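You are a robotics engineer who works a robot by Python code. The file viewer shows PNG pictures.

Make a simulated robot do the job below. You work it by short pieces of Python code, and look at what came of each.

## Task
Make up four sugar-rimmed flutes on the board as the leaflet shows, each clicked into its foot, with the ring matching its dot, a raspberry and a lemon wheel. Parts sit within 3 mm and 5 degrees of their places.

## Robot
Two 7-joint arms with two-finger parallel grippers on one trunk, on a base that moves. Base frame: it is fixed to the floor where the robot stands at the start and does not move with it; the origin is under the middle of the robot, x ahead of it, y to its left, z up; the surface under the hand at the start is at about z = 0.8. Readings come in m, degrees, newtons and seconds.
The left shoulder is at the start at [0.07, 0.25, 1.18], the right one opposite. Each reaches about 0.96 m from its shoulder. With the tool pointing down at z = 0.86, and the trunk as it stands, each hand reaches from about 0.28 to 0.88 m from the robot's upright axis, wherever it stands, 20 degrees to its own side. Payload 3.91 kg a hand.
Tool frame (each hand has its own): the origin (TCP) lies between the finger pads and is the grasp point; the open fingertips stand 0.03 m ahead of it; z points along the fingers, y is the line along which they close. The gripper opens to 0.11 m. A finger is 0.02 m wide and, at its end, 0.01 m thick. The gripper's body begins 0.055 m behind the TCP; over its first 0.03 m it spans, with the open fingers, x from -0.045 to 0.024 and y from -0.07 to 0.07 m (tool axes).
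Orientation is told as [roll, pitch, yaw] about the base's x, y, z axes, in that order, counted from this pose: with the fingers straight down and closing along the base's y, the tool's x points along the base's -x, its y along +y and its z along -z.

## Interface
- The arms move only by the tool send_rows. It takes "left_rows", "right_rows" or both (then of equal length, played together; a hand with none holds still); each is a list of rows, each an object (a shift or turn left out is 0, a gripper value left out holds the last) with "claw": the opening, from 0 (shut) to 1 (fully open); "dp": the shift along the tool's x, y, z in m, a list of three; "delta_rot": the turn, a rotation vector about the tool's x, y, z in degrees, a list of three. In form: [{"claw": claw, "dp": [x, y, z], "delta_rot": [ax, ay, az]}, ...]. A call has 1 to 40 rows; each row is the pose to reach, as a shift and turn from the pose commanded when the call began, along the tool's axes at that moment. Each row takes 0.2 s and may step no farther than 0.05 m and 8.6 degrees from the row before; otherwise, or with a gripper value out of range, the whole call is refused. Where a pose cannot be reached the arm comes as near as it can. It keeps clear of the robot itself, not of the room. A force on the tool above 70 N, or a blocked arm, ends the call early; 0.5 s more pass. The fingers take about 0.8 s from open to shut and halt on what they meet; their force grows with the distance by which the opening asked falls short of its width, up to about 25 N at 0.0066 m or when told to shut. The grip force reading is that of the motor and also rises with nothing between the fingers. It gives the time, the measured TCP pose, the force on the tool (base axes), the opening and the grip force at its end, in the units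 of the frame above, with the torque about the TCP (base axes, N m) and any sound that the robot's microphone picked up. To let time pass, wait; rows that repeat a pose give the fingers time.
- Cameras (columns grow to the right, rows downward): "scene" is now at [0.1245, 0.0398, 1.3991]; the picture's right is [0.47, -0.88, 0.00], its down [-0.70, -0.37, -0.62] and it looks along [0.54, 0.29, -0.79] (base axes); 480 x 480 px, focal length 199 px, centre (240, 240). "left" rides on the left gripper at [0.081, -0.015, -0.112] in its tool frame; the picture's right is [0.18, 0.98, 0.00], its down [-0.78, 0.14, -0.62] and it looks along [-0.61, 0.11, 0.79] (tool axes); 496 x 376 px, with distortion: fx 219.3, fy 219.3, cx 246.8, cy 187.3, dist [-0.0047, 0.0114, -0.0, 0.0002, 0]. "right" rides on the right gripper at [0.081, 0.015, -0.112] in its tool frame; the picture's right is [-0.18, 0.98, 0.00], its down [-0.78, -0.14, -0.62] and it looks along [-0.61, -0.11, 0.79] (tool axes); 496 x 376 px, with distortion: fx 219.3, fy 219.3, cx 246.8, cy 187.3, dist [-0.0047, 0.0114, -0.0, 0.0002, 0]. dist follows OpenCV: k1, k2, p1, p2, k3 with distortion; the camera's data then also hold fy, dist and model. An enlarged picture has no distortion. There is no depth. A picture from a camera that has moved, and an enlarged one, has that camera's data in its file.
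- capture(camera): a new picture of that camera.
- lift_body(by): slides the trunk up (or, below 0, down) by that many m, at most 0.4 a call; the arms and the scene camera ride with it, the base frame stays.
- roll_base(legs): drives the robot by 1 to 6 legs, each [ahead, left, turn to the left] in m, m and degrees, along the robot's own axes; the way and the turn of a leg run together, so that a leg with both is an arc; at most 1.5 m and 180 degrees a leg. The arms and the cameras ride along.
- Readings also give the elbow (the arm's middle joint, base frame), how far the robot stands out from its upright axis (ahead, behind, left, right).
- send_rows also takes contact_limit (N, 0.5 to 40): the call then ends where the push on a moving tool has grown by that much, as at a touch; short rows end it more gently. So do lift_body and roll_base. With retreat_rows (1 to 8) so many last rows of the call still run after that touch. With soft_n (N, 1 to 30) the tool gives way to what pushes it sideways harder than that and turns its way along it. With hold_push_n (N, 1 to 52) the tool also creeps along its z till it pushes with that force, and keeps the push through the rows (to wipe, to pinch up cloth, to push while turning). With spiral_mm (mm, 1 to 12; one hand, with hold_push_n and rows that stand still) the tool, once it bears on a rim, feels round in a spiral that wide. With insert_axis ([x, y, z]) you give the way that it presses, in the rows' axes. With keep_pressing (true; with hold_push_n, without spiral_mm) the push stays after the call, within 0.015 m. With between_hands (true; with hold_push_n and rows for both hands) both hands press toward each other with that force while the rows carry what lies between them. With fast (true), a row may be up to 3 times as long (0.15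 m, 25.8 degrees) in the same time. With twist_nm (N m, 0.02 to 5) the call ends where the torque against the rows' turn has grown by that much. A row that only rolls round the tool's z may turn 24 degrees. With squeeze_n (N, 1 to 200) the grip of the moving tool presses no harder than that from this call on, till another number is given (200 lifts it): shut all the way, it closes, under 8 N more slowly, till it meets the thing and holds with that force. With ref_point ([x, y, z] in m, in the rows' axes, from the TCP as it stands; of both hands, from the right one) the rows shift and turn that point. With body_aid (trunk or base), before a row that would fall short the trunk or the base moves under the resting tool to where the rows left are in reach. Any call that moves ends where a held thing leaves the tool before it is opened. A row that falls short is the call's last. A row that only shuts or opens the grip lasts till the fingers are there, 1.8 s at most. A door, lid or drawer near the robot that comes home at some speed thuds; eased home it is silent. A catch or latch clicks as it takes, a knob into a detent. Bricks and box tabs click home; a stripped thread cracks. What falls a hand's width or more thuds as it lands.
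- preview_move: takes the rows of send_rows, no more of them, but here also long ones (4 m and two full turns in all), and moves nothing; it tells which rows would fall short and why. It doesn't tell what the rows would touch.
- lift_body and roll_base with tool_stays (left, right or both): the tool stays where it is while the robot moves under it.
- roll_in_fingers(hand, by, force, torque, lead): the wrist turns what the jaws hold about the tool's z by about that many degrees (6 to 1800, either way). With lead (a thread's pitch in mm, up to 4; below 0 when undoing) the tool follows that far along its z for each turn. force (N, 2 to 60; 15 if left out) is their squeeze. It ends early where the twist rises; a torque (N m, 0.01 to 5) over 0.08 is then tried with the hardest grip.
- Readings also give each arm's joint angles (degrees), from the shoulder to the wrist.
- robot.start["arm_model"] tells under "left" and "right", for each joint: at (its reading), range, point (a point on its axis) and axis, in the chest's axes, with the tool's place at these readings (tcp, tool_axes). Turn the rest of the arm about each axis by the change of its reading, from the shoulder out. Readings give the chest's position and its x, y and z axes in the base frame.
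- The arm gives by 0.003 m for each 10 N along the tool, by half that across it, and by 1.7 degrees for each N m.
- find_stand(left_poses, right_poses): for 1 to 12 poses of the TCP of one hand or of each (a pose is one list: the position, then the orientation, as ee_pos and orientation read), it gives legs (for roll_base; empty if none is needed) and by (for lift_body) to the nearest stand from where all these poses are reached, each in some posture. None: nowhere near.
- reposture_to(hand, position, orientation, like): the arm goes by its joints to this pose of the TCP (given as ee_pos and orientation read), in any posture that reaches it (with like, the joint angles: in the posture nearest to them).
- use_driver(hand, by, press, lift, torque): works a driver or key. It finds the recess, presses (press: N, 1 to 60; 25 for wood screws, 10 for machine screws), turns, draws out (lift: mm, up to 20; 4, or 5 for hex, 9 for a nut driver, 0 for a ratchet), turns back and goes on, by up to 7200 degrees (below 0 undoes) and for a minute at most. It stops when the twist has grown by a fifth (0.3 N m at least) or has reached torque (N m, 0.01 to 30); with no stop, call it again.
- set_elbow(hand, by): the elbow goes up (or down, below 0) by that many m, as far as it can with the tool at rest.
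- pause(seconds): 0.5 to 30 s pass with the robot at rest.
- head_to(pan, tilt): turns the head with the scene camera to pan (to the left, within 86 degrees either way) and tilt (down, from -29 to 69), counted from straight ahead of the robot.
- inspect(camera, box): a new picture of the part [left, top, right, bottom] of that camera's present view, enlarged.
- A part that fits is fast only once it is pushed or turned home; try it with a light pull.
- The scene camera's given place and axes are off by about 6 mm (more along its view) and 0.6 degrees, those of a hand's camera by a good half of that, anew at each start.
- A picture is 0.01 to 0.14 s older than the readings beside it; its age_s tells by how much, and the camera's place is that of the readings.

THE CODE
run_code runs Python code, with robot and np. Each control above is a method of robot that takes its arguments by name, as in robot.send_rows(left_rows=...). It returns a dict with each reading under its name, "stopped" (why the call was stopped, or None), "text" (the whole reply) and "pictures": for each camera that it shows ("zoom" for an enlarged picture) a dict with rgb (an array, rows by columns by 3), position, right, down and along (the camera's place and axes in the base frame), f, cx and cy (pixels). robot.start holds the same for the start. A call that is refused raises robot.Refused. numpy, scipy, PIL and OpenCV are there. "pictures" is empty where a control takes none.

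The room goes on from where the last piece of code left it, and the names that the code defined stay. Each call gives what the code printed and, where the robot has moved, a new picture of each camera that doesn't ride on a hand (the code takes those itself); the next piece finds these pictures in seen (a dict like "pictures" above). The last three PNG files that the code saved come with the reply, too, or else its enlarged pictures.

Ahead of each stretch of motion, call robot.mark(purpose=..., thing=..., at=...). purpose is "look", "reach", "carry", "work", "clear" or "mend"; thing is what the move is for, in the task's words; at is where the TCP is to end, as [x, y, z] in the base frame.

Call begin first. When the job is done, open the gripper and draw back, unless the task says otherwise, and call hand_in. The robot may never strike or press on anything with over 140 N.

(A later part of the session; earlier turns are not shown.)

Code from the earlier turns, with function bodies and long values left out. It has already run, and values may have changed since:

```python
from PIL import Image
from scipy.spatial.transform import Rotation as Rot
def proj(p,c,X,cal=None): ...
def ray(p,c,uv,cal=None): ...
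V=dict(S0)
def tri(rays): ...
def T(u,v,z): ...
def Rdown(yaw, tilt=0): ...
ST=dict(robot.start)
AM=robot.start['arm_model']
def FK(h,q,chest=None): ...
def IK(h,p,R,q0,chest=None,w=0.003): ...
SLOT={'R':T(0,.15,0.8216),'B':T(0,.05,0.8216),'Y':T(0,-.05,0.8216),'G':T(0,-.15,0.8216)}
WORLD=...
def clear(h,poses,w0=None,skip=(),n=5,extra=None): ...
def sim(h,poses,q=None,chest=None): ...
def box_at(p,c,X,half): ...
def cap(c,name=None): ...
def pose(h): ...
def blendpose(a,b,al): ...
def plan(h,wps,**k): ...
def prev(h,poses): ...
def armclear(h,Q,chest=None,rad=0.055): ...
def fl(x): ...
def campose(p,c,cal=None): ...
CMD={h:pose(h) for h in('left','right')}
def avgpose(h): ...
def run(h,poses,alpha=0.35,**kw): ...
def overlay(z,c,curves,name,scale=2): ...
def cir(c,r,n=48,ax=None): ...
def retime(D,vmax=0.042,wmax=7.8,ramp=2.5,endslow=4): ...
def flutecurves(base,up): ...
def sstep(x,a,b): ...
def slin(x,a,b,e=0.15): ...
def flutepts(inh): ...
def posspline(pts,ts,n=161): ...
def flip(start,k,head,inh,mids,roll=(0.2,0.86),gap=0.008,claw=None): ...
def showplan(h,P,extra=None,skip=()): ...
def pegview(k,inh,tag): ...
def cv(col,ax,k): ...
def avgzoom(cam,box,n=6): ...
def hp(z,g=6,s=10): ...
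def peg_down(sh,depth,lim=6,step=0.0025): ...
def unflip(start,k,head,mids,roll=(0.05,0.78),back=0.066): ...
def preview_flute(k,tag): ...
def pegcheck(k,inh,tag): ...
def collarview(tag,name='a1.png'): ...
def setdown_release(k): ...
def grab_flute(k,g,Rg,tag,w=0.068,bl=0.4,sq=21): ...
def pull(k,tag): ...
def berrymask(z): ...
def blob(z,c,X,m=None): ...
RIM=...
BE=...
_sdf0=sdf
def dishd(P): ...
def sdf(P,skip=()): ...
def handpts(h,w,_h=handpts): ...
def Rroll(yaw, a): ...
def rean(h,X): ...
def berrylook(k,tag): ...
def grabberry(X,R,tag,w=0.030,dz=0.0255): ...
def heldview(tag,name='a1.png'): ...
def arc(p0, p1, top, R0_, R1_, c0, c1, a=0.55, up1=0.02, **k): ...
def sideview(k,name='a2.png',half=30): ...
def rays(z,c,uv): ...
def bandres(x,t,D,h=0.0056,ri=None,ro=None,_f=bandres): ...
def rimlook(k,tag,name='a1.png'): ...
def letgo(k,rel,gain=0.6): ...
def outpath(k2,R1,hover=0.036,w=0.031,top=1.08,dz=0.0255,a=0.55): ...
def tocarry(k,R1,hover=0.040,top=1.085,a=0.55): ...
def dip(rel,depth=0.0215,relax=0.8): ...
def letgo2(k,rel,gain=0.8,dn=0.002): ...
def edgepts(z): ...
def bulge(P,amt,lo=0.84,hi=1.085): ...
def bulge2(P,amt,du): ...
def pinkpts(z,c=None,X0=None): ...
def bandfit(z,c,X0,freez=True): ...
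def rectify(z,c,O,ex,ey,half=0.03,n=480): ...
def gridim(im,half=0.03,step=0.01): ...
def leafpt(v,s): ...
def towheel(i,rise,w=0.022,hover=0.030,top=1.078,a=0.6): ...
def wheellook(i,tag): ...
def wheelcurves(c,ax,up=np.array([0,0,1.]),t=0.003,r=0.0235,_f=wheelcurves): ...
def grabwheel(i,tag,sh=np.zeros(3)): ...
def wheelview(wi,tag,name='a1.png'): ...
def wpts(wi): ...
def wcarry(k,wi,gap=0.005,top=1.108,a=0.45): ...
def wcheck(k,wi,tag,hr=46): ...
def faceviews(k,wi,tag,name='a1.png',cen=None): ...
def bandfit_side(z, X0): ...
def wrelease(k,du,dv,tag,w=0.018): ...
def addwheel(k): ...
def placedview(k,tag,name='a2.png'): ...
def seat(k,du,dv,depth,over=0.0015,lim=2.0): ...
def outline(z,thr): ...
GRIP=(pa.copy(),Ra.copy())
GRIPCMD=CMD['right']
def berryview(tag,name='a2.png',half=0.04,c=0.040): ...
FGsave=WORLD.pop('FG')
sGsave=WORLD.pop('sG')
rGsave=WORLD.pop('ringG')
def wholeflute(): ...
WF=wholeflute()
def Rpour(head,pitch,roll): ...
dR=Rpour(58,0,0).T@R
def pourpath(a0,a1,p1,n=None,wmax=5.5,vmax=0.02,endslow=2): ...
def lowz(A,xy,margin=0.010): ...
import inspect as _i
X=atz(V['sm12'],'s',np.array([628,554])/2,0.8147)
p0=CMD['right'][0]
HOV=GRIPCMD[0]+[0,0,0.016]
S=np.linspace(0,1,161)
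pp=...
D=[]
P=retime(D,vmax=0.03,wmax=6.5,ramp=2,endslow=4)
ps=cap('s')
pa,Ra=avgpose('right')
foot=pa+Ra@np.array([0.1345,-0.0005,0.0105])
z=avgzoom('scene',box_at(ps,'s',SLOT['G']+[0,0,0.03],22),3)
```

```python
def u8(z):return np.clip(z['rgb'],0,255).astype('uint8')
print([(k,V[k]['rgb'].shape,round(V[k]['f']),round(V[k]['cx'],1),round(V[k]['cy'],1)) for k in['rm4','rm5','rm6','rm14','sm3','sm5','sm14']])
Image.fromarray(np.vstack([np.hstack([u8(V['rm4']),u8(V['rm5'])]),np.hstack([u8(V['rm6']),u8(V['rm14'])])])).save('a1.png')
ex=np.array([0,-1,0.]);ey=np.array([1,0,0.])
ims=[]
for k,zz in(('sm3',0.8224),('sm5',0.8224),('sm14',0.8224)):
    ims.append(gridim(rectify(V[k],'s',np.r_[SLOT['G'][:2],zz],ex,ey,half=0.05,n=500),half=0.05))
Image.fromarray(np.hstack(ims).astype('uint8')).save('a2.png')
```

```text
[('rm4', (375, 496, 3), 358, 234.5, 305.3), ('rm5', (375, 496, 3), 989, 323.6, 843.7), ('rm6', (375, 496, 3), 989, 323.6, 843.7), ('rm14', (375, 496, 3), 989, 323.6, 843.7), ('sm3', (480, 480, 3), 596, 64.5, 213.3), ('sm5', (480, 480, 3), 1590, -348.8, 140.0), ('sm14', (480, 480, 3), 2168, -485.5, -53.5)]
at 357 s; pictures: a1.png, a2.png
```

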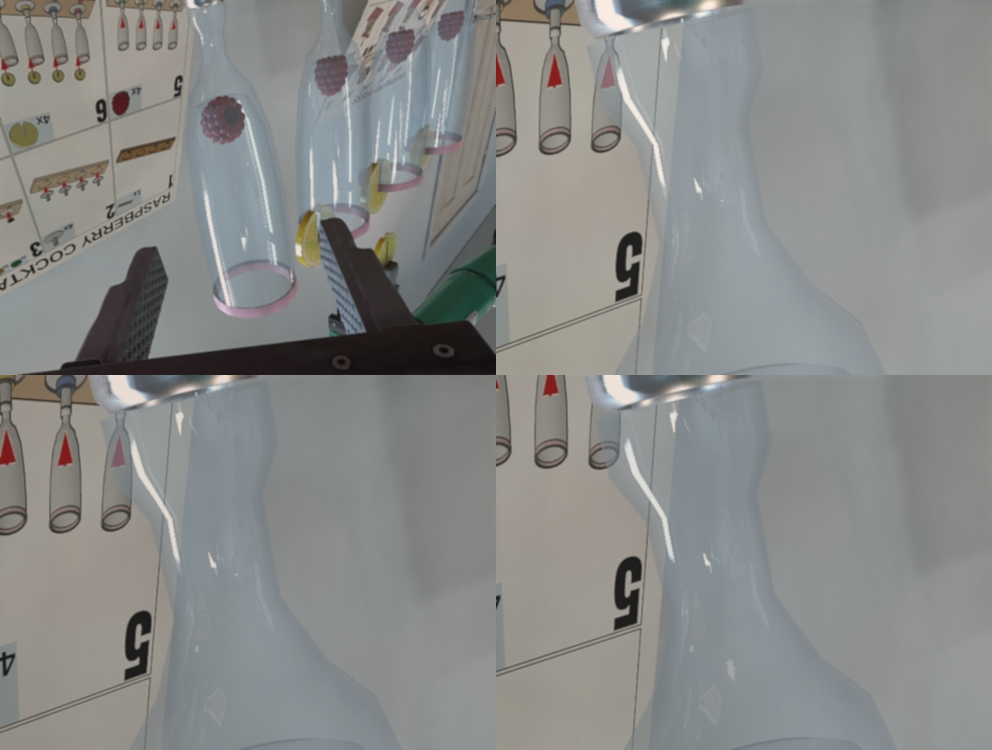

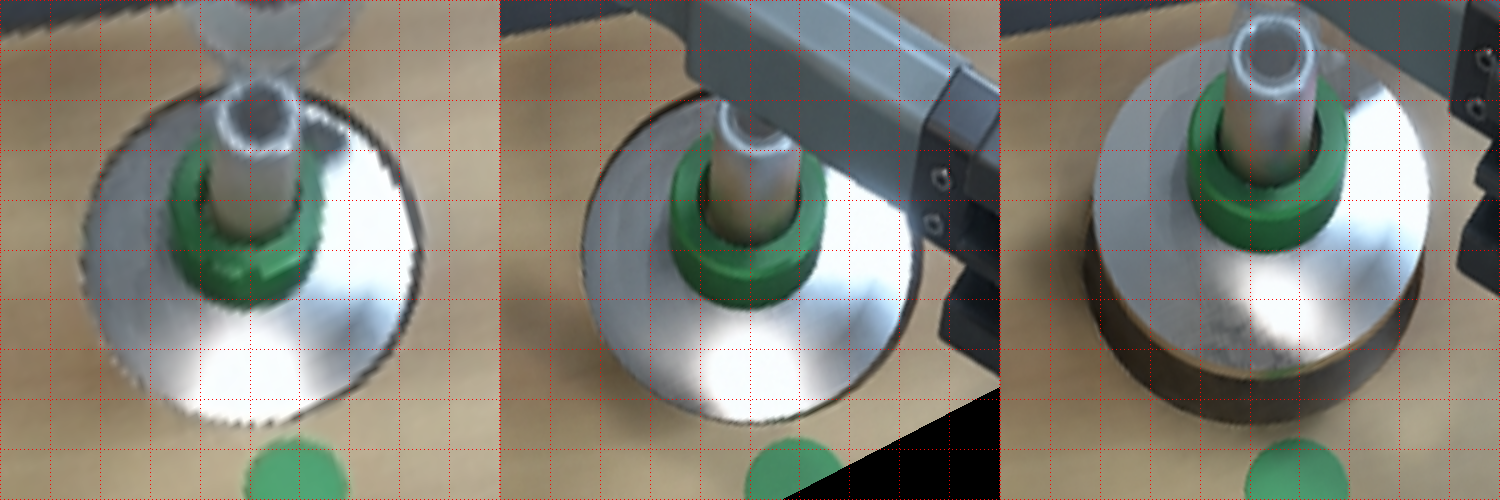

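```python
p,R=CMD['right'];q=p+[0,0.0011,0]
robot.mark(purpose='mend',thing='green flute into its recess',at=fl(q-[0,0,0.0155]))
r=run('right',[(q-[0,0,d],GRIPCMD[1],None) for d in(0.003,0.007,0.0105,0.013,0.015,0.0165,0.018)],contact_limit=3,alpha=0.2)
print(r['stopped'],avgpose('right')[0]-GRIP[0])
z=avgzoom('scene',box_at(cap('s'),'s',SLOT['G']+[0,0,0.03],22),3);V['sm15']=z
ims=[gridim(rectify(V[k],'s',np.r_[SLOT['G'][:2],0.8224],ex,ey,half=0.05,n=600),half=0.05) for k in('sm5','sm15')]
Image.fromarray(np.hstack(ims).astype('uint8')).save('a2.png')
```

```text
err mm [ 1.  -1.4  0. ] deg [ 0.01  0.05 -0.09]
right t 359.0 cmd [0.5362 0.2237 0.9521] [-178.6  -89.9 -123.4] F [-0.3, 0.5, 0.2] open 0.0514 grip 19.6 q [ 33.  37. -67. 102.  42.   6.   3.] elb [0.2272, -0.2414, 1.0046]
STOPPED stopped in row 7 (right hand): the force on the tool changed by as much as was asked; the commanded pose now lies on the row's line, as far along as the tool got
stopped in row 7 (right hand): the force on the tool changed by as much as was asked; the commanded pose now lies on the row's line, as far along as the tool got [ 0.0007 -0.0013  0.0003]
at 359 s; pictures: scene, a2.png
```

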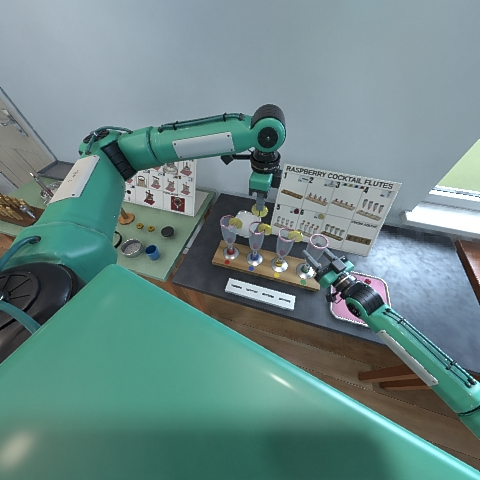

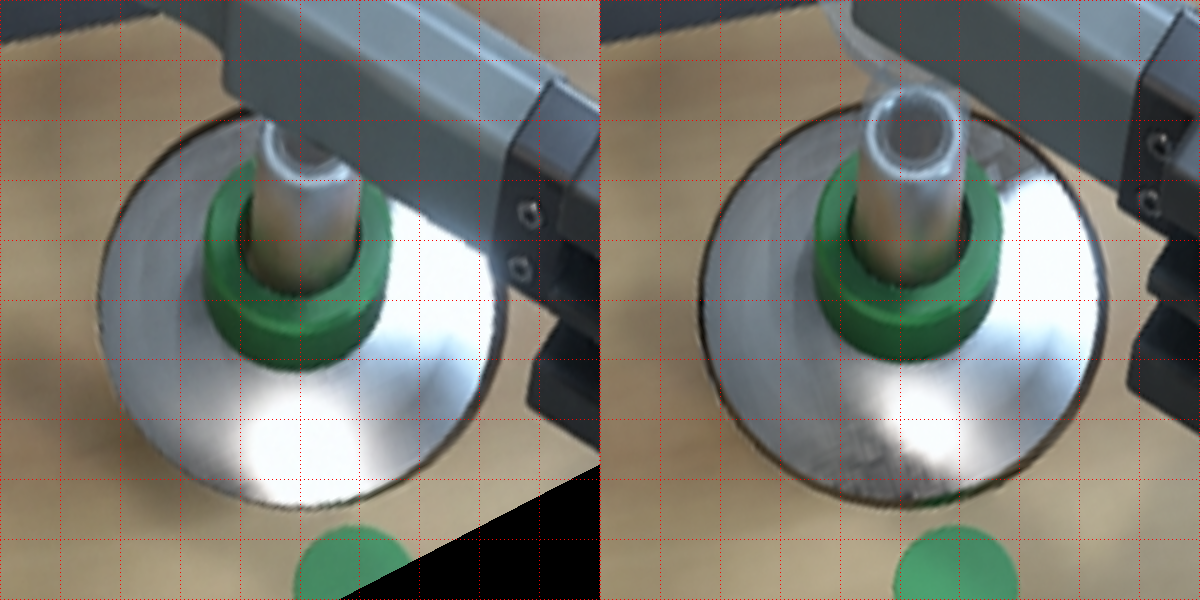

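```python
print(AM['right']['range'])
pl=cap('l');print(proj(pl,'l',BE['G']),pl['position'])
z=V['sm13'];t,_=campose(z,'s');d=(BE['G']-t)/np.linalg.norm(BE['G']-t)
e1=np.cross(d,[0,0,1.]);e1/=np.linalg.norm(e1);e2=np.cross(e1,d);print(e1,e2)
im=rectify(z,'s',BE['G'],e1,e2,half=0.015,n=750)
Image.fromarray(gridim(im,half=0.015,step=0.005).astype('uint8')).save('a1.png')
try:
    z=avgzoom('left',box_at(pl,'l',BE['G'],20),6);V['lm16']=z
    Image.fromarray(u8(z)).resize((992,750),Image.LANCZOS).save('a2.png')
except Exception as e:print(e)
Image.fromarray(u8(V['rm4b'])).resize((992,750),Image.LANCZOS).rotate(180).save('a3.png')
```

```text
[[-66.0, 170.0], [-23.0, 147.0], [-147.0, 147.0], [2.0, 144.0], [-164.0, 164.0], [-115.0, 115.0], [-172.0, 172.0]]
[[231.7675 235.5771]] [0.4736 0.4989 1.2418]
[-0.4516 -0.8922  0.    ] [ 0.6827 -0.3455  0.6439]
at 359 s; pictures: a1.png, a2.png, a3.png
```

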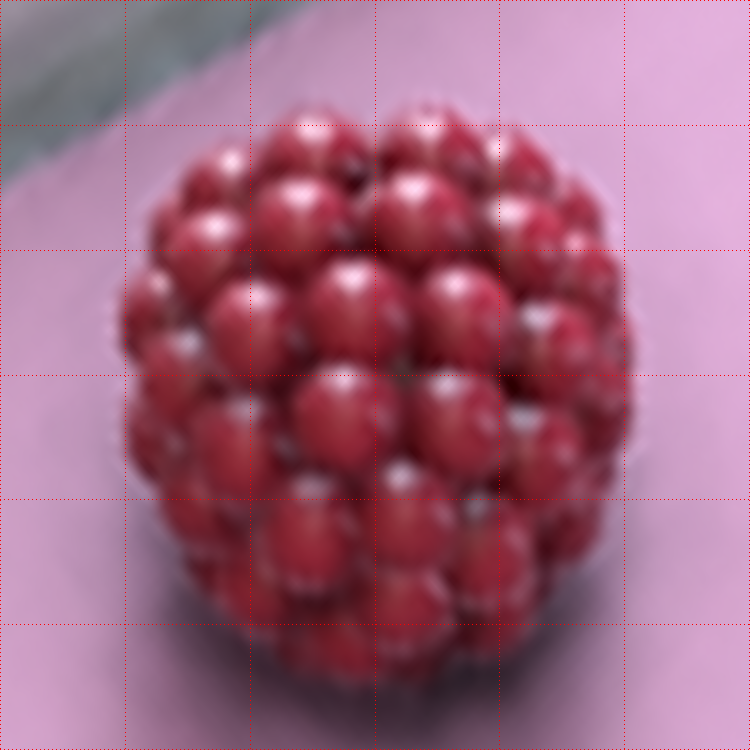

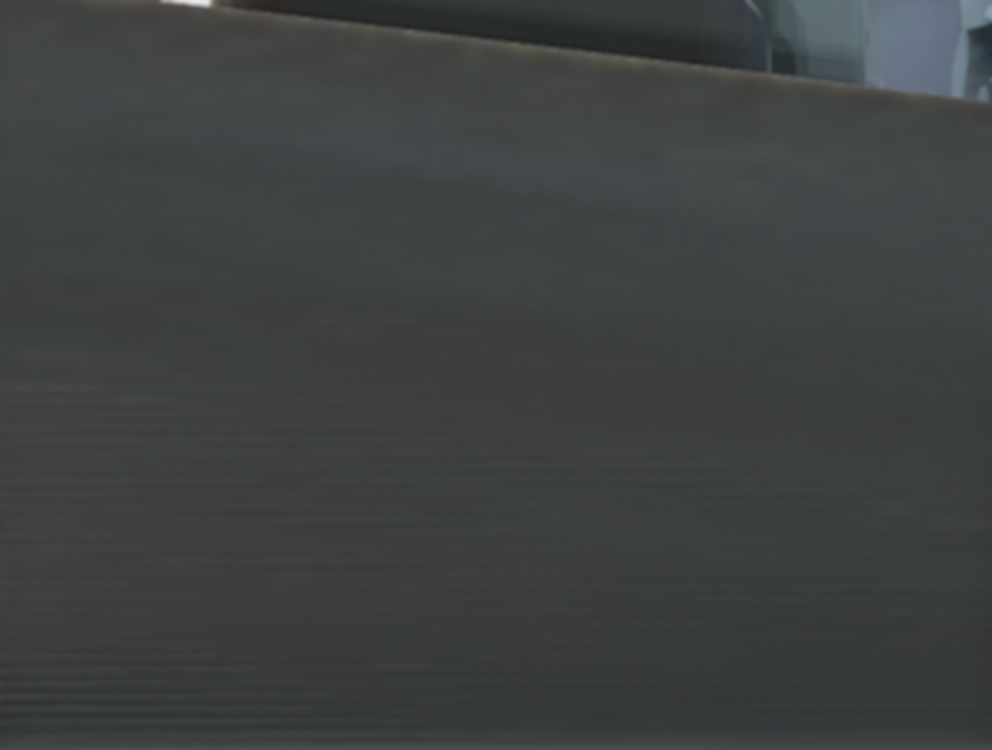

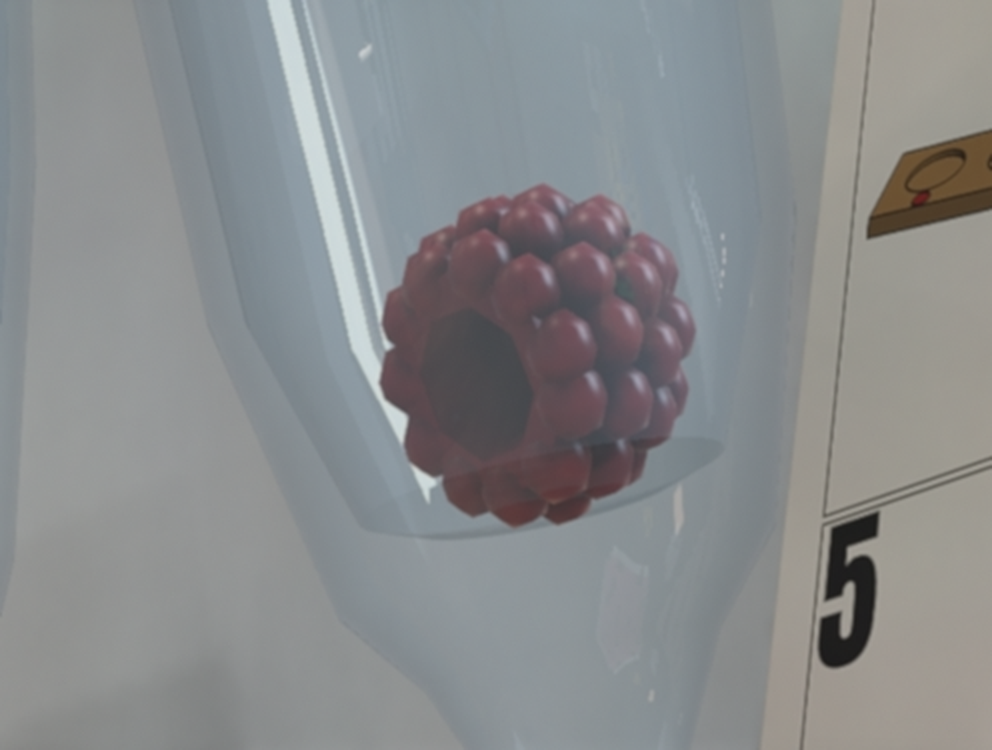

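```python
WORLD['FG']=FGsave;WORLD['sG']=sGsave;WORLD['ringG']=rGsave
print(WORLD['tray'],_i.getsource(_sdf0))
print({k:(v.min(0),v.max(0)) for k,v in handpts('right',0.03).items()})
B0=BE['G'].copy();B1=T(-0.02,-0.37,0.8147)
def chain(Rs,Xs):
    q=np.array(ST['right_joint angles']);prevp=CMD['right']
    for R,Xc in zip(Rs,Xs):
        g=Xc-0.027*R[:,2];mid=[blendpose(prevp,(g,R),s)+(None,) for s in np.linspace(0,1,25)[1:]]
        Q,E=sim('right',mid,q);q=Q[-1];prevp=(g,R)
        print(q.round(),round(E,4),'ang',round(np.degrees(Rot.from_matrix(mid[0][1].T@R).magnitude())),clear('right',[(g,R,0.03)],skip=('G',),n=3),armclear('right',Q[-1:],rad=0.045))
print('A');chain([Rdown(-33,48),Rdown(-70,-50),Rdown(-50,0),Rdown(0,0)],[B0,B1,B1,RIM['G']])
print('A2');chain([Rdown(-33,48),Rdown(-33,-50),Rdown(-20,0),Rdown(0,0)],[B0,B1,B1,RIM['G']])
print('B');chain([Rdown(147,-50),Rdown(80,48),Rdown(60,0),Rdown(60,0)],[B0,B1,B1,RIM['G']])
```

```text
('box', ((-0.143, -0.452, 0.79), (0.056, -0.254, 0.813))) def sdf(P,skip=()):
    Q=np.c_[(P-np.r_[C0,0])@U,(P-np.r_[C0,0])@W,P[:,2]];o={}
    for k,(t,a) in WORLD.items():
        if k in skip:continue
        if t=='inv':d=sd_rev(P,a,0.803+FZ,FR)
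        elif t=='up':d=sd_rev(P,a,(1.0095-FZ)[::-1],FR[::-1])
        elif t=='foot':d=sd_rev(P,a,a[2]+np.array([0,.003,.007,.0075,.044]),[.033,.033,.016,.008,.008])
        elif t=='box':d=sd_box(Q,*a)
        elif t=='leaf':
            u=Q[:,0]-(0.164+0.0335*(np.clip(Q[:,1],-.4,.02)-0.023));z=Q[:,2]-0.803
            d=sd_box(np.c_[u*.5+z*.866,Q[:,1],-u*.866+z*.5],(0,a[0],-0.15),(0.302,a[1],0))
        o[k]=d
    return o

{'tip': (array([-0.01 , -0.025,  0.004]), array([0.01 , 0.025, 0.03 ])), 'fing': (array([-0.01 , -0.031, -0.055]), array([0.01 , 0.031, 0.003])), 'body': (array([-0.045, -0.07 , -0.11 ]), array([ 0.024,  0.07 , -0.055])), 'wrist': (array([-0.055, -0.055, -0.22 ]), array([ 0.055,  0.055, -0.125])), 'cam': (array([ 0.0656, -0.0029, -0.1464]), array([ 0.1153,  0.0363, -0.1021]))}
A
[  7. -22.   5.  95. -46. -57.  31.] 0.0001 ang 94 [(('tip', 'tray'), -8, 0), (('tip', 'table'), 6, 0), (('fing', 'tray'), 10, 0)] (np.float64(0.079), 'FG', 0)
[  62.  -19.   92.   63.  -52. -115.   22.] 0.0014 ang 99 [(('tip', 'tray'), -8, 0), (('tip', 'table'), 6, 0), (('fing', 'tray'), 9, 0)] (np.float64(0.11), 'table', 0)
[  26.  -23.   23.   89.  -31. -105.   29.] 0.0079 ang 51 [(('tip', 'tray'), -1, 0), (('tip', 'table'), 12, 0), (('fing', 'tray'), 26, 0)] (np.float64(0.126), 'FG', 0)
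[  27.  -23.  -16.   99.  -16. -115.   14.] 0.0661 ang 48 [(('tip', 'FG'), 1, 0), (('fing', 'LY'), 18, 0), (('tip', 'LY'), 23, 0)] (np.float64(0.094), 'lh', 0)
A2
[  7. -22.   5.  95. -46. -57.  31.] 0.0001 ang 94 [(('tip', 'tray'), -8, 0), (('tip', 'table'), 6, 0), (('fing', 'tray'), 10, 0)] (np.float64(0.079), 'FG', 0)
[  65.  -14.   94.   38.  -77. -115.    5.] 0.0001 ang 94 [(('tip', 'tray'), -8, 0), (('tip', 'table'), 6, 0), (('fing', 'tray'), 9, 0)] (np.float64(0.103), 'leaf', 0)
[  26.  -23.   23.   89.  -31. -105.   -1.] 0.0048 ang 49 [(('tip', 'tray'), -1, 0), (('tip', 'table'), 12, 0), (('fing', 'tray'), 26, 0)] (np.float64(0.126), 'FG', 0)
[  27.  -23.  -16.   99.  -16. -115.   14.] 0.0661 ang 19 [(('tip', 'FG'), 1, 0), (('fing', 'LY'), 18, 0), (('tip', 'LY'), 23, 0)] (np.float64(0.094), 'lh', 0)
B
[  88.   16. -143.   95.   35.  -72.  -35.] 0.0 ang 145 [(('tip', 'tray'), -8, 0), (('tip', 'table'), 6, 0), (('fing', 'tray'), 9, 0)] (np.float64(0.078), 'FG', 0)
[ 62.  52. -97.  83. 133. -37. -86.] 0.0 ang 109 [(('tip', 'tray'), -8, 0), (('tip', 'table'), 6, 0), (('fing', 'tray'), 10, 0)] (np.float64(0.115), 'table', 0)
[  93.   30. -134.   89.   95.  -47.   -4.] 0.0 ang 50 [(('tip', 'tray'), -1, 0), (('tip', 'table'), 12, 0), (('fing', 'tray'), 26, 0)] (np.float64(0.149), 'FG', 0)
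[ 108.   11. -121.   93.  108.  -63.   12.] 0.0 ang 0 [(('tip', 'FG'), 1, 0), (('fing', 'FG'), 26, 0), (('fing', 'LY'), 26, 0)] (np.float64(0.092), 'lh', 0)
at 359 s; pictures: none, as the robot has not moved
```

```python
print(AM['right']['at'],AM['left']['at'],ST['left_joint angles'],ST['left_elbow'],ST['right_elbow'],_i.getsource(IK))
def tcp(Xc,R,d=0.027):return Xc-d*R[:,2]
p,R=CMD['right']
for nm,Rs in dict(A=[Rdown(-33,48),Rdown(-70,-50),Rdown(-50,0),Rdown(0,0)],A2=[Rdown(-33,48),Rdown(-33,-50),Rdown(-20,0),Rdown(20,0)],B=[Rdown(147,-50),Rdown(80,48),Rdown(60,0),Rdown(60,0)]).items():
    L=[(p-0.06*R[:,2]+[0,0,0.01],R,None),(np.array([0.56,0.06,0.93]),blendpose((p,R),(p,Rs[0]),0.7)[1],None),(tcp(B0,Rs[0]),Rs[0],None),(tcp(B1,Rs[1]),Rs[1],None),(tcp(B1,Rs[2]),Rs[2],None),(np.array([0.56,0.1,1.06]),Rs[3],None),(RIM['G']+[0,0,0.05],Rs[3],None),(RIM['G']+[0,0,0.005],Rs[3],None)]
    try:print(nm,prev('right',L))
    except Exception as e:print(nm,e)
```

```text
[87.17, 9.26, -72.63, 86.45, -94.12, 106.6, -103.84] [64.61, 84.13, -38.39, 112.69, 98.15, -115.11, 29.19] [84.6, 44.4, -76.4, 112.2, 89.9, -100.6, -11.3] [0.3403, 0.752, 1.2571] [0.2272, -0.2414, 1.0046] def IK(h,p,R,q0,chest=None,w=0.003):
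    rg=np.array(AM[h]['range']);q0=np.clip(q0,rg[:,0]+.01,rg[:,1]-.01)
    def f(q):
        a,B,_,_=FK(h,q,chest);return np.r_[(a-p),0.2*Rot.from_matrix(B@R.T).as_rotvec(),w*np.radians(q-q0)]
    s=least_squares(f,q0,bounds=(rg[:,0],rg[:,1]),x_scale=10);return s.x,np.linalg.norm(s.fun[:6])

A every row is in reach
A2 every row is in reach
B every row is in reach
at 359 s; pictures: scene
```

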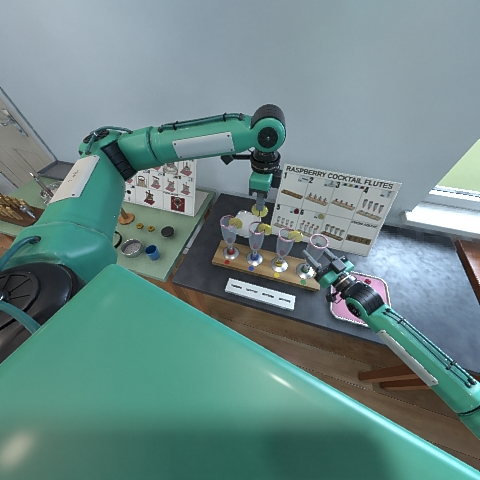

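```python
RA=Rdown(-33,45);p,R=CMD['right']
pre=tcp(B0,RA)+[0,0,0.022]-0.012*RA[:,2]
S=np.linspace(0,1,161)
b1=p-0.030*R[:,2]+[0,0,0.002];b2=p-0.062*R[:,2]+[0,0,0.004]
pp=posspline([p,b1,b2,[0.505,0.115,0.945],[0.545,0.055,0.905],pre],[0,0.13,0.27,0.52,0.78,1])
D=[(q,blendpose((p,R),(p,RA),float(slin(s,0.2,0.92)))[1],0.074+(0.033-0.074)*float(sstep(s,0.35,0.8))) for s,q in zip(S,pp)]
P=[(p,R,0.074)]+retime(D,vmax=0.035,wmax=7.5,ramp=2,endslow=3)
Q=showplan('right',P,skip=('G',));print(pre)
print(clear('right',P[6:],n=8))
print(clear('right',[(tcp(B0,RA),RA,0.033)],n=8,skip=('G',)))
```

```text
19 rows [(('tip', 'FG'), 10, 1), (('fing', 'FG'), 10, 0), (('tip', 'tray'), 23, 18), (('cam', 'tray'), 24, 1), (('tip', 'LY'), 26, 0), (('tip', 'FY'), 30, 0)]
[[ 33.  37. -67. 102.  42.   6.   3.]
 [  4.  31. -33. 116.  28. -18.   6.]
 [ -7.   3. -16. 122.  -5. -51.  17.]
 [  3. -14.  -8. 109. -36. -72.  30.]] [  9. -14.  -5.  99. -39. -71.  35.] elbow [0.12 0.08 0.9 ] 0.0001 (np.float64(0.076), 'FG', 17) every row is in reach
[0.5879 0.0241 0.8643]
[(('tip', 'G'), 20, 12), (('tip', 'tray'), 23, 12), (('tip', 'FG'), 27, 0), (('tip', 'table'), 36, 12), (('fing', 'tray'), 42, 12), (('fing', 'G'), 44, 12), (('fing', 'FG'), 52, 0), (('cam', 'tray'), 55, 12)]
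[(('tip', 'tray'), -7, 0), (('tip', 'table'), 6, 0), (('fing', 'tray'), 12, 0), (('cam', 'tray'), 25, 0), (('fing', 'table'), 25, 0), (('cam', 'board'), 36, 0), (('cam', 'table'), 38, 0), (('body', 'tray'), 43, 0)]
at 359 s; pictures: scene
```

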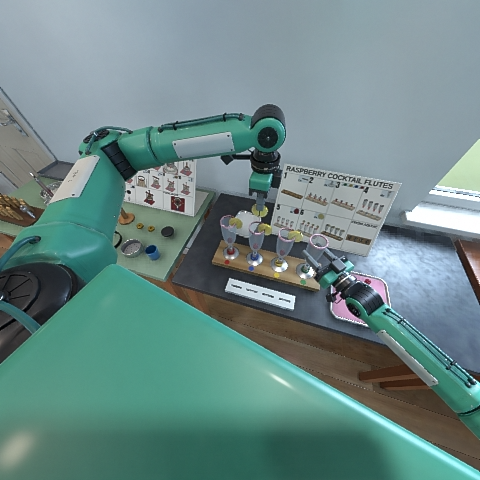

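```python
robot.mark(purpose='mend',thing='let go of the green flute and reach for the raspberry',at=fl(pre))
r=run('right',P,alpha=0.25)
pr=cap('r','a1.png')
z=avgzoom('right',box_at(pr,'r',B0,32),4);V['rm17']=z
Image.fromarray(u8(z)).resize((992,750),Image.LANCZOS).save('a2.png')
ps=cap('s')
z=avgzoom('scene',box_at(ps,'s',RIM['G']-[0,0,0.09],42),3);V['sm17']=z
Image.fromarray(u8(z)).resize((960,960),Image.LANCZOS).save('a3.png')
```

```text
err mm [-0.3  0.1  2.1] deg [-0.07  0.15  0.23]
right t 363.8 cmd [0.5878 0.0241 0.8648] [ -0.  -45.  -32.9] F [-0.1, -0.6, -0.2] open 0.0331 grip 0.1 q [  9.  -8. -10. 100. -35. -75.  39.] elb [0.1193, 0.0438, 0.8936]
at 364 s; pictures: scene, a1.png, a2.png, a3.png
```

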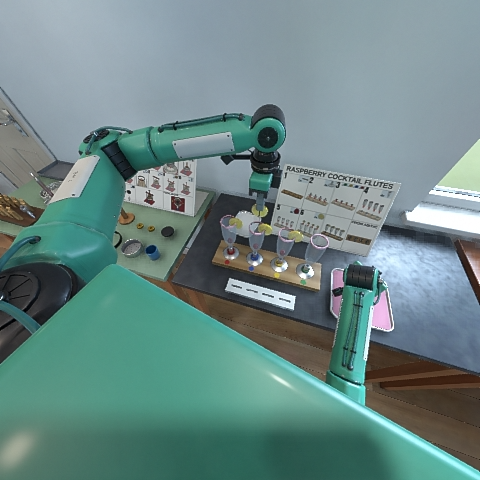

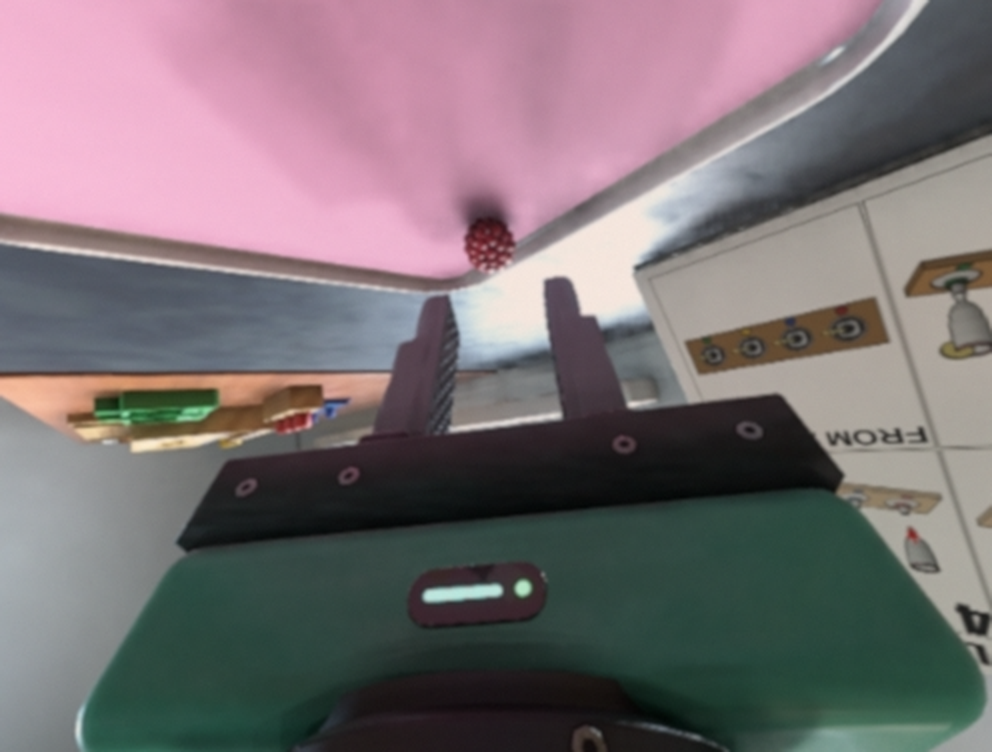

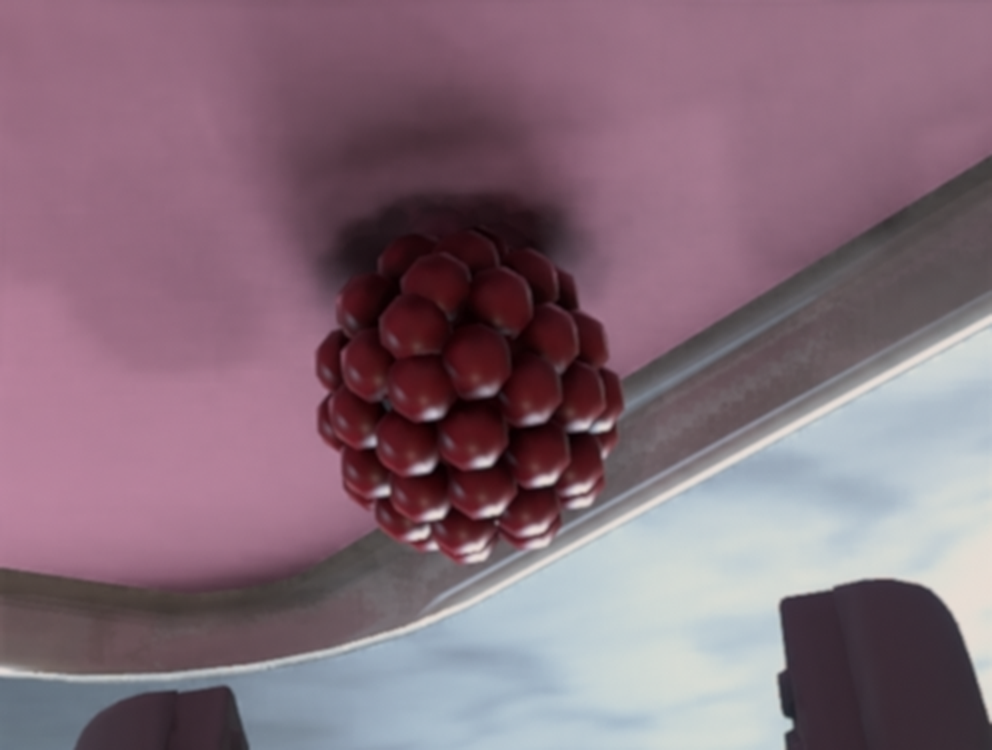

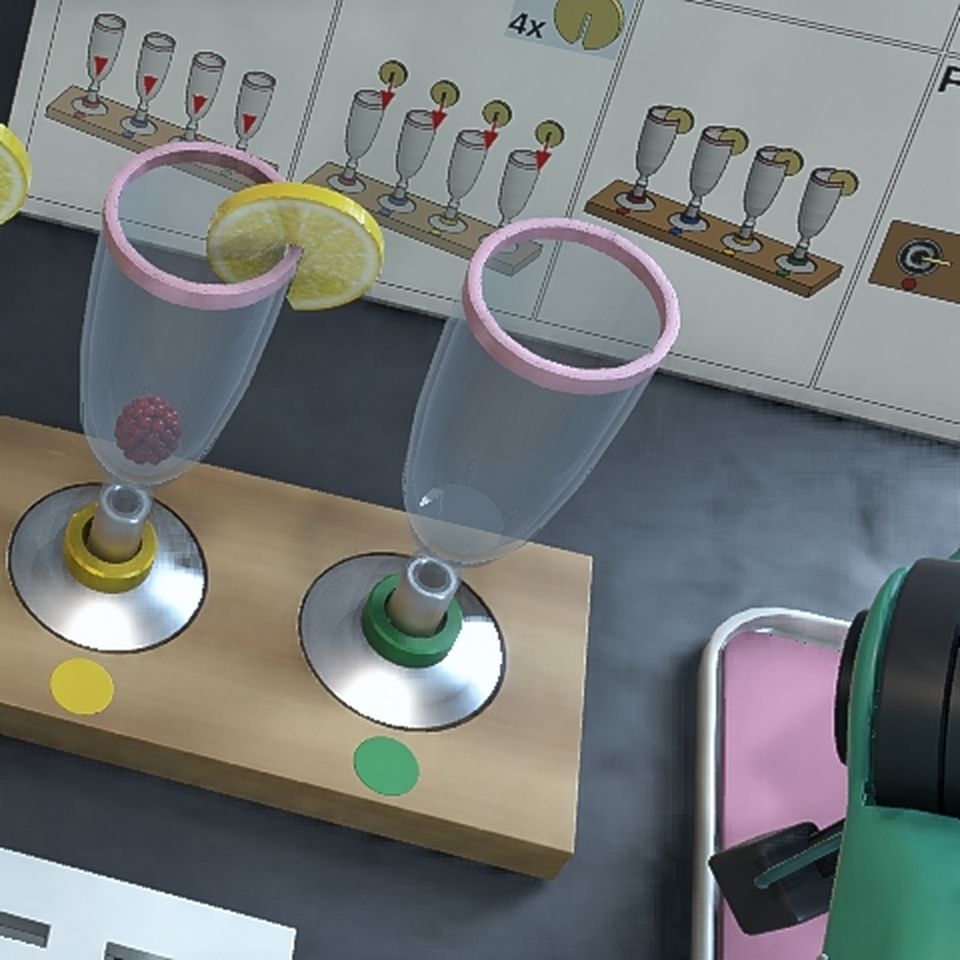

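```python
def faceon(z,c,X,half=0.015,n=750):
    t,_=campose(z,c);d=(X-t)/np.linalg.norm(X-t);e1=np.cross(d,[0,0,1.]);e1/=np.linalg.norm(e1);e2=np.cross(e1,d)
    return rectify(z,c,X,e1,e2,half=half,n=n),d,e1,e2
z=V['rm17'];t,d=ray(z,'r',np.array([470,397])/2);ts,ds=ray(V['sm12'],'s',np.array([628,554])/2)
Xb=tri([(t,d),(ts,ds)]);print(Xb,B0,'miss',np.linalg.norm(np.cross(Xb-t,d)),'range',np.linalg.norm(Xb-t),'width',304/2*np.linalg.norm(Xb-t)/z['f'],'elev',np.degrees(np.arcsin(-d[2])),np.degrees(np.arctan2(d[1],d[0])))
im,d,e1,e2=faceon(z,'r',t+d*np.linalg.norm(Xb-t))
Image.fromarray(gridim(np.clip(im*1.8,0,255),half=0.015,step=0.005).astype('uint8')).save('a1.png')
print(pose('right')[0],avgpose('right')[0])
```

```text
[0.6084 0.0096 0.8172] [0.611  0.0091 0.8147] miss 0.0007753170257084957 range 0.18121823386739688 width 0.021430927836181692 elev 23.50658670323666 -37.63936074022359
[0.5873 0.0236 0.8663] [0.5876 0.0242 0.8664]
at 364 s; pictures: a1.png
```

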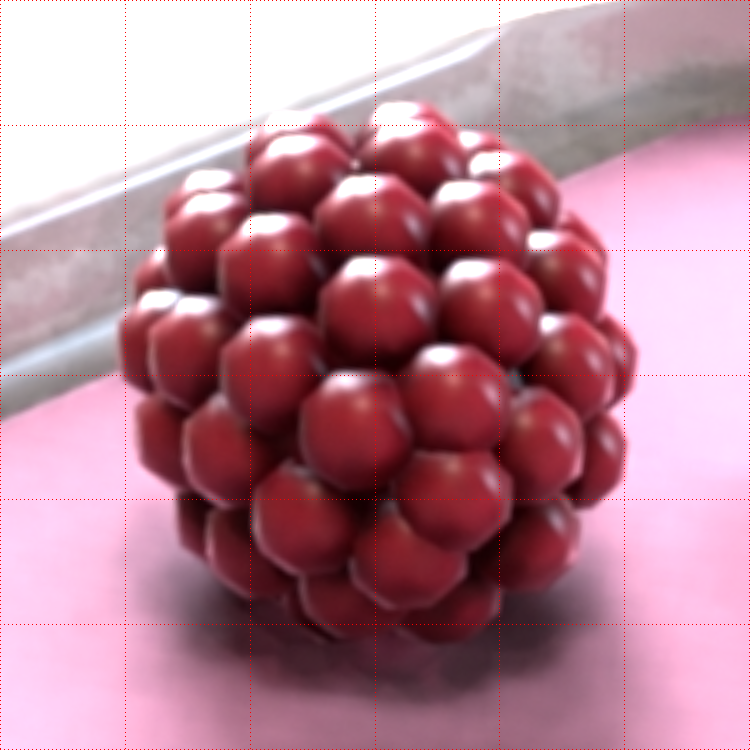

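```python
Xb2=rean('right',Xb);RA=Rdown(-34,45)
g=Xb2-0.0255*RA[:,2]-0.001*RA[:,0]
g=g+0.5*(CMD['right'][0]-avgpose('right')[0])
print(g,g-CMD['right'][0])
robot.mark(purpose='mend',thing='raspberry',at=fl(g))
P=plan('right',[(g,RA,0.030)],vmax=0.014,endslow=3)
r=run('right',P,contact_limit=2.5,alpha=0.25)
def heldR(tag,name='a1.png',dz=0.0255,gain=1.5,half=40):
    pc,Rc=pose('right');c=pc+dz*Rc[:,2];z=avgzoom('right',box_at(cap('r'),'r',c,half),3);V['r'+tag]=z
    w=ST['right_opening'];tips=np.array([[x,s*(w/2+t),0.03] for x in(-.01,.01) for s in(-1,1) for t in(0,.01)])
    zz=dict(z);zz['rgb']=np.clip(z['rgb']*gain,0,255)
    overlay(zz,'r',[(cir(c,0.0103,40,c-campose(z,'r')[0]),'cyan'),(pc+tips@Rc.T,'yellow')],name);return z
z=heldR('m18')
```

```text
[0.5945 0.0198 0.8352] [ 0.0067 -0.0043 -0.0296]
err mm [-0.5  1.3 -0.4] deg [-0.15 -0.    0.2 ]
right t 365.8 cmd [0.5943 0.0201 0.8351] [ -0.  -45.  -33.9] F [0.1, -0.4, -0.6] open 0.0304 grip 0.1 q [  9.  -8.  -9.  96. -36. -71.  42.] elb [0.1192, 0.0454, 0.891]
at 366 s; pictures: scene, a1.png
```

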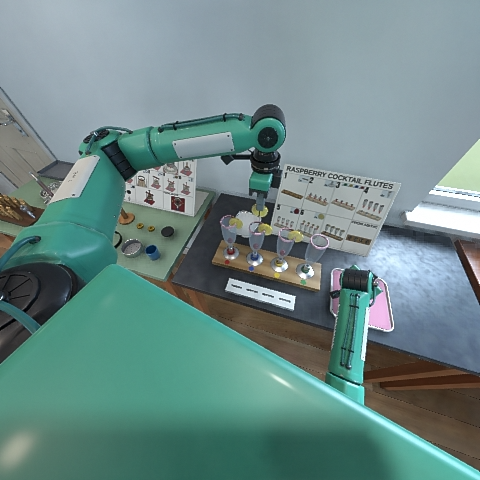

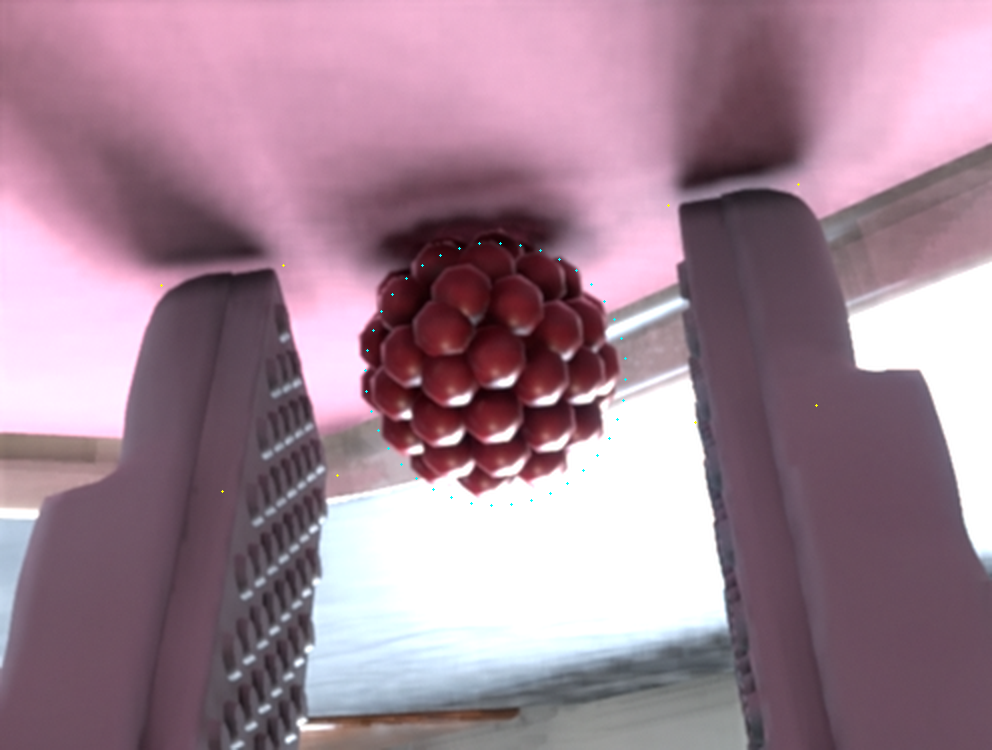

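```python
p,R=CMD['right']
r=run('right',[(p,R,0.0)],squeeze_n=1.5,alpha=0.1)
z=heldR('m19',gain=1.3)
bi=np.array([0.0008,0,0.0257])
def standpath(y1,t1,B1,hov=0.008,top=0.028):
    p,R=CMD['right'];c0=p+R@bi;S=np.linspace(0,1,161)
    cc=posspline([c0,c0+[0,0,0.012],0.5*(c0+B1)+[0,0,top],B1+[0,0,hov+0.008],B1+[0,0,hov]],[0,0.1,0.5,0.9,1]);D=[]
    for s,c in zip(S,cc):
        a=float(slin(s,0.06,0.94));Rq=Rdown(-34+(y1+34)*a,45+(t1-45)*a);D.append((c-Rq@bi,Rq,0.0))
    return retime(D,vmax=0.012,wmax=6.5,ramp=2,endslow=3)
B1=T(0.0,-0.375,0.8172)
for y1 in(-60,-80,-100):
    P=standpath(y1,-52,B1);print(y1);Q=showplan('right',P,skip=('G',))
```

```text
err mm [-0.7  0.3  0.4] deg [-0.03 -0.34 -0.32]
right t 367.0 cmd [0.5943 0.0202 0.8352] [ -0.  -45.1 -34. ] F [-0.5, 0.0, 0.2] open 0.0185 grip 2.3 q [  9.  -7.  -9.  96. -36. -72.  44.] elb [0.1236, 0.0387, 0.8892]
   left_mean force : [0.18, -0.21, -0.14]
   right_mean force : [-0.12, 0.15, 0.2]
-60
19 rows [(('tip', 'tray'), -1, 0), (('tip', 'table'), 12, 0), (('fing', 'tray'), 18, 0), (('body', 'tray'), 26, 18), (('cam', 'tray'), 31, 0), (('fing', 'table'), 31, 0)]
[[  10.   -7.   -9.   95.  -36.  -72.   43.]
 [  22.  -12.    2.   91.  -24.  -98.   35.]
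 [  37.  -18.   27.   77.  -24. -115.   30.]
 [  63.  -19.   85.   56.  -57. -115.   19.]] [  65.  -14.   96.   48.  -60. -115.   21.] elbow [0.4  0.06 1.11] 0.0012 (np.float64(0.076), 'FG', 1) every row is in reach
-80
20 rows [(('tip', 'tray'), -1, 0), (('tip', 'table'), 12, 0), (('fing', 'tray'), 18, 0), (('body', 'tray'), 29, 19), (('cam', 'tray'), 31, 0), (('fing', 'table'), 31, 0)]
[[  10.   -7.   -9.   95.  -36.  -72.   43.]
 [  22.  -14.    3.   90.  -28.  -97.   40.]
 [  34.  -15.   21.   80.  -18. -114.   44.]
 [  56.  -23.   73.   69.  -40. -115.   32.]] [  62.  -19.   91.   64.  -44. -115.   31.] elbow [0.38 0.09 1.1 ] 0.0035 (np.float64(0.073), 'FG', 2) every row is in reach
-100
22 rows [(('tip', 'tray'), -2, 0), (('tip', 'table'), 12, 0), (('fing', 'tray'), 17, 0), (('body', 'tray'), 26, 21), (('cam', 'tray'), 31, 0), (('fing', 'table'), 31, 0)]
[[  10.   -7.   -9.   95.  -36.  -72.   43.]
 [  21.  -14.    2.   90.  -31.  -95.   43.]
 [  32.  -17.   20.   83.  -23. -110.   51.]
 [  41.  -22.   48.   79.  -20. -115.   53.]
 [  48.  -23.   73.   78.  -13. -115.   53.]] [  48.  -23.   73.   78.  -13. -115.   53.] elbow [0.32 0.12 1.03] 0.0047 (np.float64(0.07), 'FG', 2) every row is in reach
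at 367 s; pictures: scene, a1.png
```

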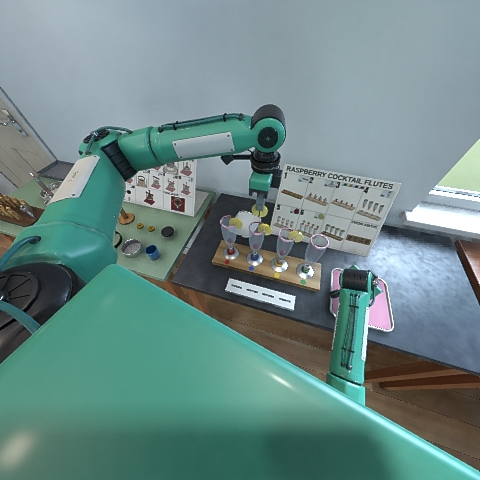

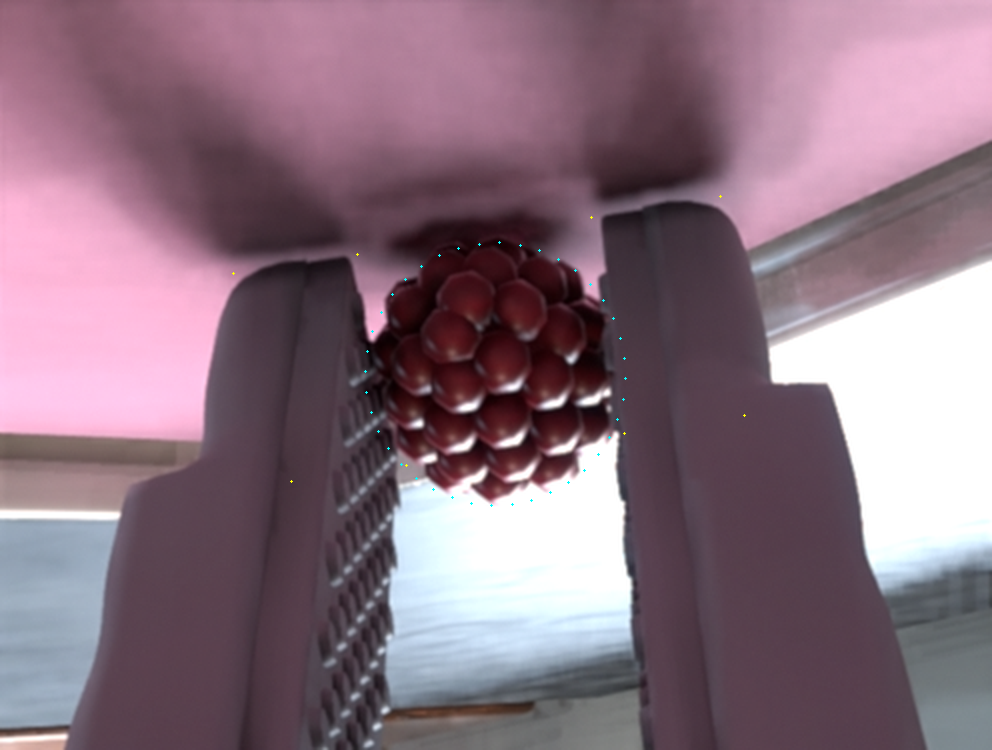

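```python
def Rz(a):return Rot.from_euler('z',a,degrees=True).as_matrix()
def standpath2(h1,t1,roll,B1,hov=0.008,top=0.034,tmid=40):
    p,R=CMD['right'];c0=p+R@bi;S=np.linspace(0,1,161)
    cc=posspline([c0,c0+[0,0,0.016],0.5*(c0+B1)+[0,0,top],B1+[0,0,hov+0.012],B1+[0,0,hov]],[0,0.1,0.5,0.9,1]);D=[]
    for s,c in zip(S,cc):
        a=float(slin(s,0.05,0.95));tl=45+(t1-45)*a+(tmid-0.5*(45+t1))*np.sin(np.pi*a)
        Rq=Rdown(-34+(h1+34)*a,tl)@Rz(roll*a);D.append((c-Rq@bi,Rq,0.0))
    return retime(D,vmax=0.012,wmax=7.8,ramp=2,endslow=3)
def follow(Q0,R0_,B1,yv,yf):
    q=Q0;prevp=(tcp(B1,R0_),R0_);out=[]
    for g,R in [(tcp(B1,Rdown(yv,0)),Rdown(yv,0)),(np.array([0.56,0.1,1.05]),Rdown(0.5*(yv+yf),0)),(RIM['G']+[0,0,0.04],Rdown(yf,0)),(RIM['G']+[0,0,0.005],Rdown(yf,0))]:
        Q,E=sim('right',[blendpose(prevp,(g,R),s)+(None,) for s in np.linspace(0,1,12)[1:]],q);q=Q[-1];prevp=(g,R);out.append((q.round(),FK('right',q)[2][3].round(2),round(E,4)))
    return out
for h1,roll,tm in((60,180,40),(90,180,35),(60,-180,40),(30,180,40)):
    P=standpath2(h1,52,roll,B1,tmid=tm);Q,E=sim('right',P)
    print(h1,roll,len(P),Q[len(Q)//2].round(),Q[-1].round(),FK('right',Q[-1])[2][3].round(2),round(E,4),clear('right',[(a,b,0.019) for a,b,_ in P[2:]],skip=('G',),n=3))
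    yv=h1-180 if roll>0 else h1+180
    for o in follow(Q[-1],P[-1][1],B1,yv,yv)[::3]:print('    ',o)
```

```text
60 180 21 [ 11. -18.  18. 105.   4. -78.  60.] [  25.  -18.   43.   90.   23. -102.   88.] [0.21 0.1  0.94] 0.0 [(('tip', 'tray'), 1, 18), (('tip', 'table'), 15, 18), (('fing', 'tray'), 18, 18)]
     (array([  27.,  -16.,   15.,   84.,  -22., -107.,  106.]), array([0.23, 0.09, 0.95]), np.float64(0.0))
     (array([  27.,  -23.,  -16.,   97.,  -16., -115.,  134.]), array([0.22, 0.15, 0.96]), np.float64(0.0698))
90 180 20 [ 17. -13.  21. 100.  13. -93.  50.] [  29.   -4.   29.   71.   34. -114.   78.] [ 0.25 -0.    0.94] 0.0001 [(('tip', 'tray'), 1, 17), (('tip', 'table'), 15, 17), (('fing', 'tray'), 18, 17)]
     (array([  26.,   -3.,   -1.,   84.,   -2., -110.,   91.]), array([0.23, 0.  , 0.93]), np.float64(0.0))
     (array([  27.,  -23.,  -16.,   97.,  -16., -115.,  104.]), array([0.22, 0.15, 0.96]), np.float64(0.0698))
60 -180 37 [ 22.  38. -40. 106.  24. -61. -63.] [  90.   42. -145.   90.   58.   19. -157.] [ 0.34 -0.28  1.26] 0.002 [(('tip', 'tray'), 1, 34), (('tip', 'table'), 15, 34), (('fing', 'tray'), 18, 34)]
     (array([  99.,   21., -147.,   84.,  -69.,   39.,  -12.]), array([ 0.41, -0.15,  1.32]), np.float64(0.0012))
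     (array([ 115.,    3., -135.,   92.,  -59.,   50.,    6.]), array([ 0.41, -0.03,  1.44]), np.float64(0.0))
30 180 22 [ 10. -23.  17. 106.  -9. -71.  77.] [ 11. -23.  32. 102.  22. -77. 113.] [0.13 0.13 0.92] 0.0 [(('tip', 'tray'), 1, 19), (('tip', 'table'), 15, 19), (('fing', 'tray'), 18, 19)]
     (array([  28.,  -18.,   18.,   84.,  -25., -106.,  134.]), array([0.24, 0.1 , 0.95]), np.float64(0.0))
     (array([  27.,  -23.,  -16.,   97.,  -16., -115.,  164.]), array([0.22, 0.15, 0.96]), np.float64(0.0698))
at 367 s; pictures: none, as the robot has not moved
```

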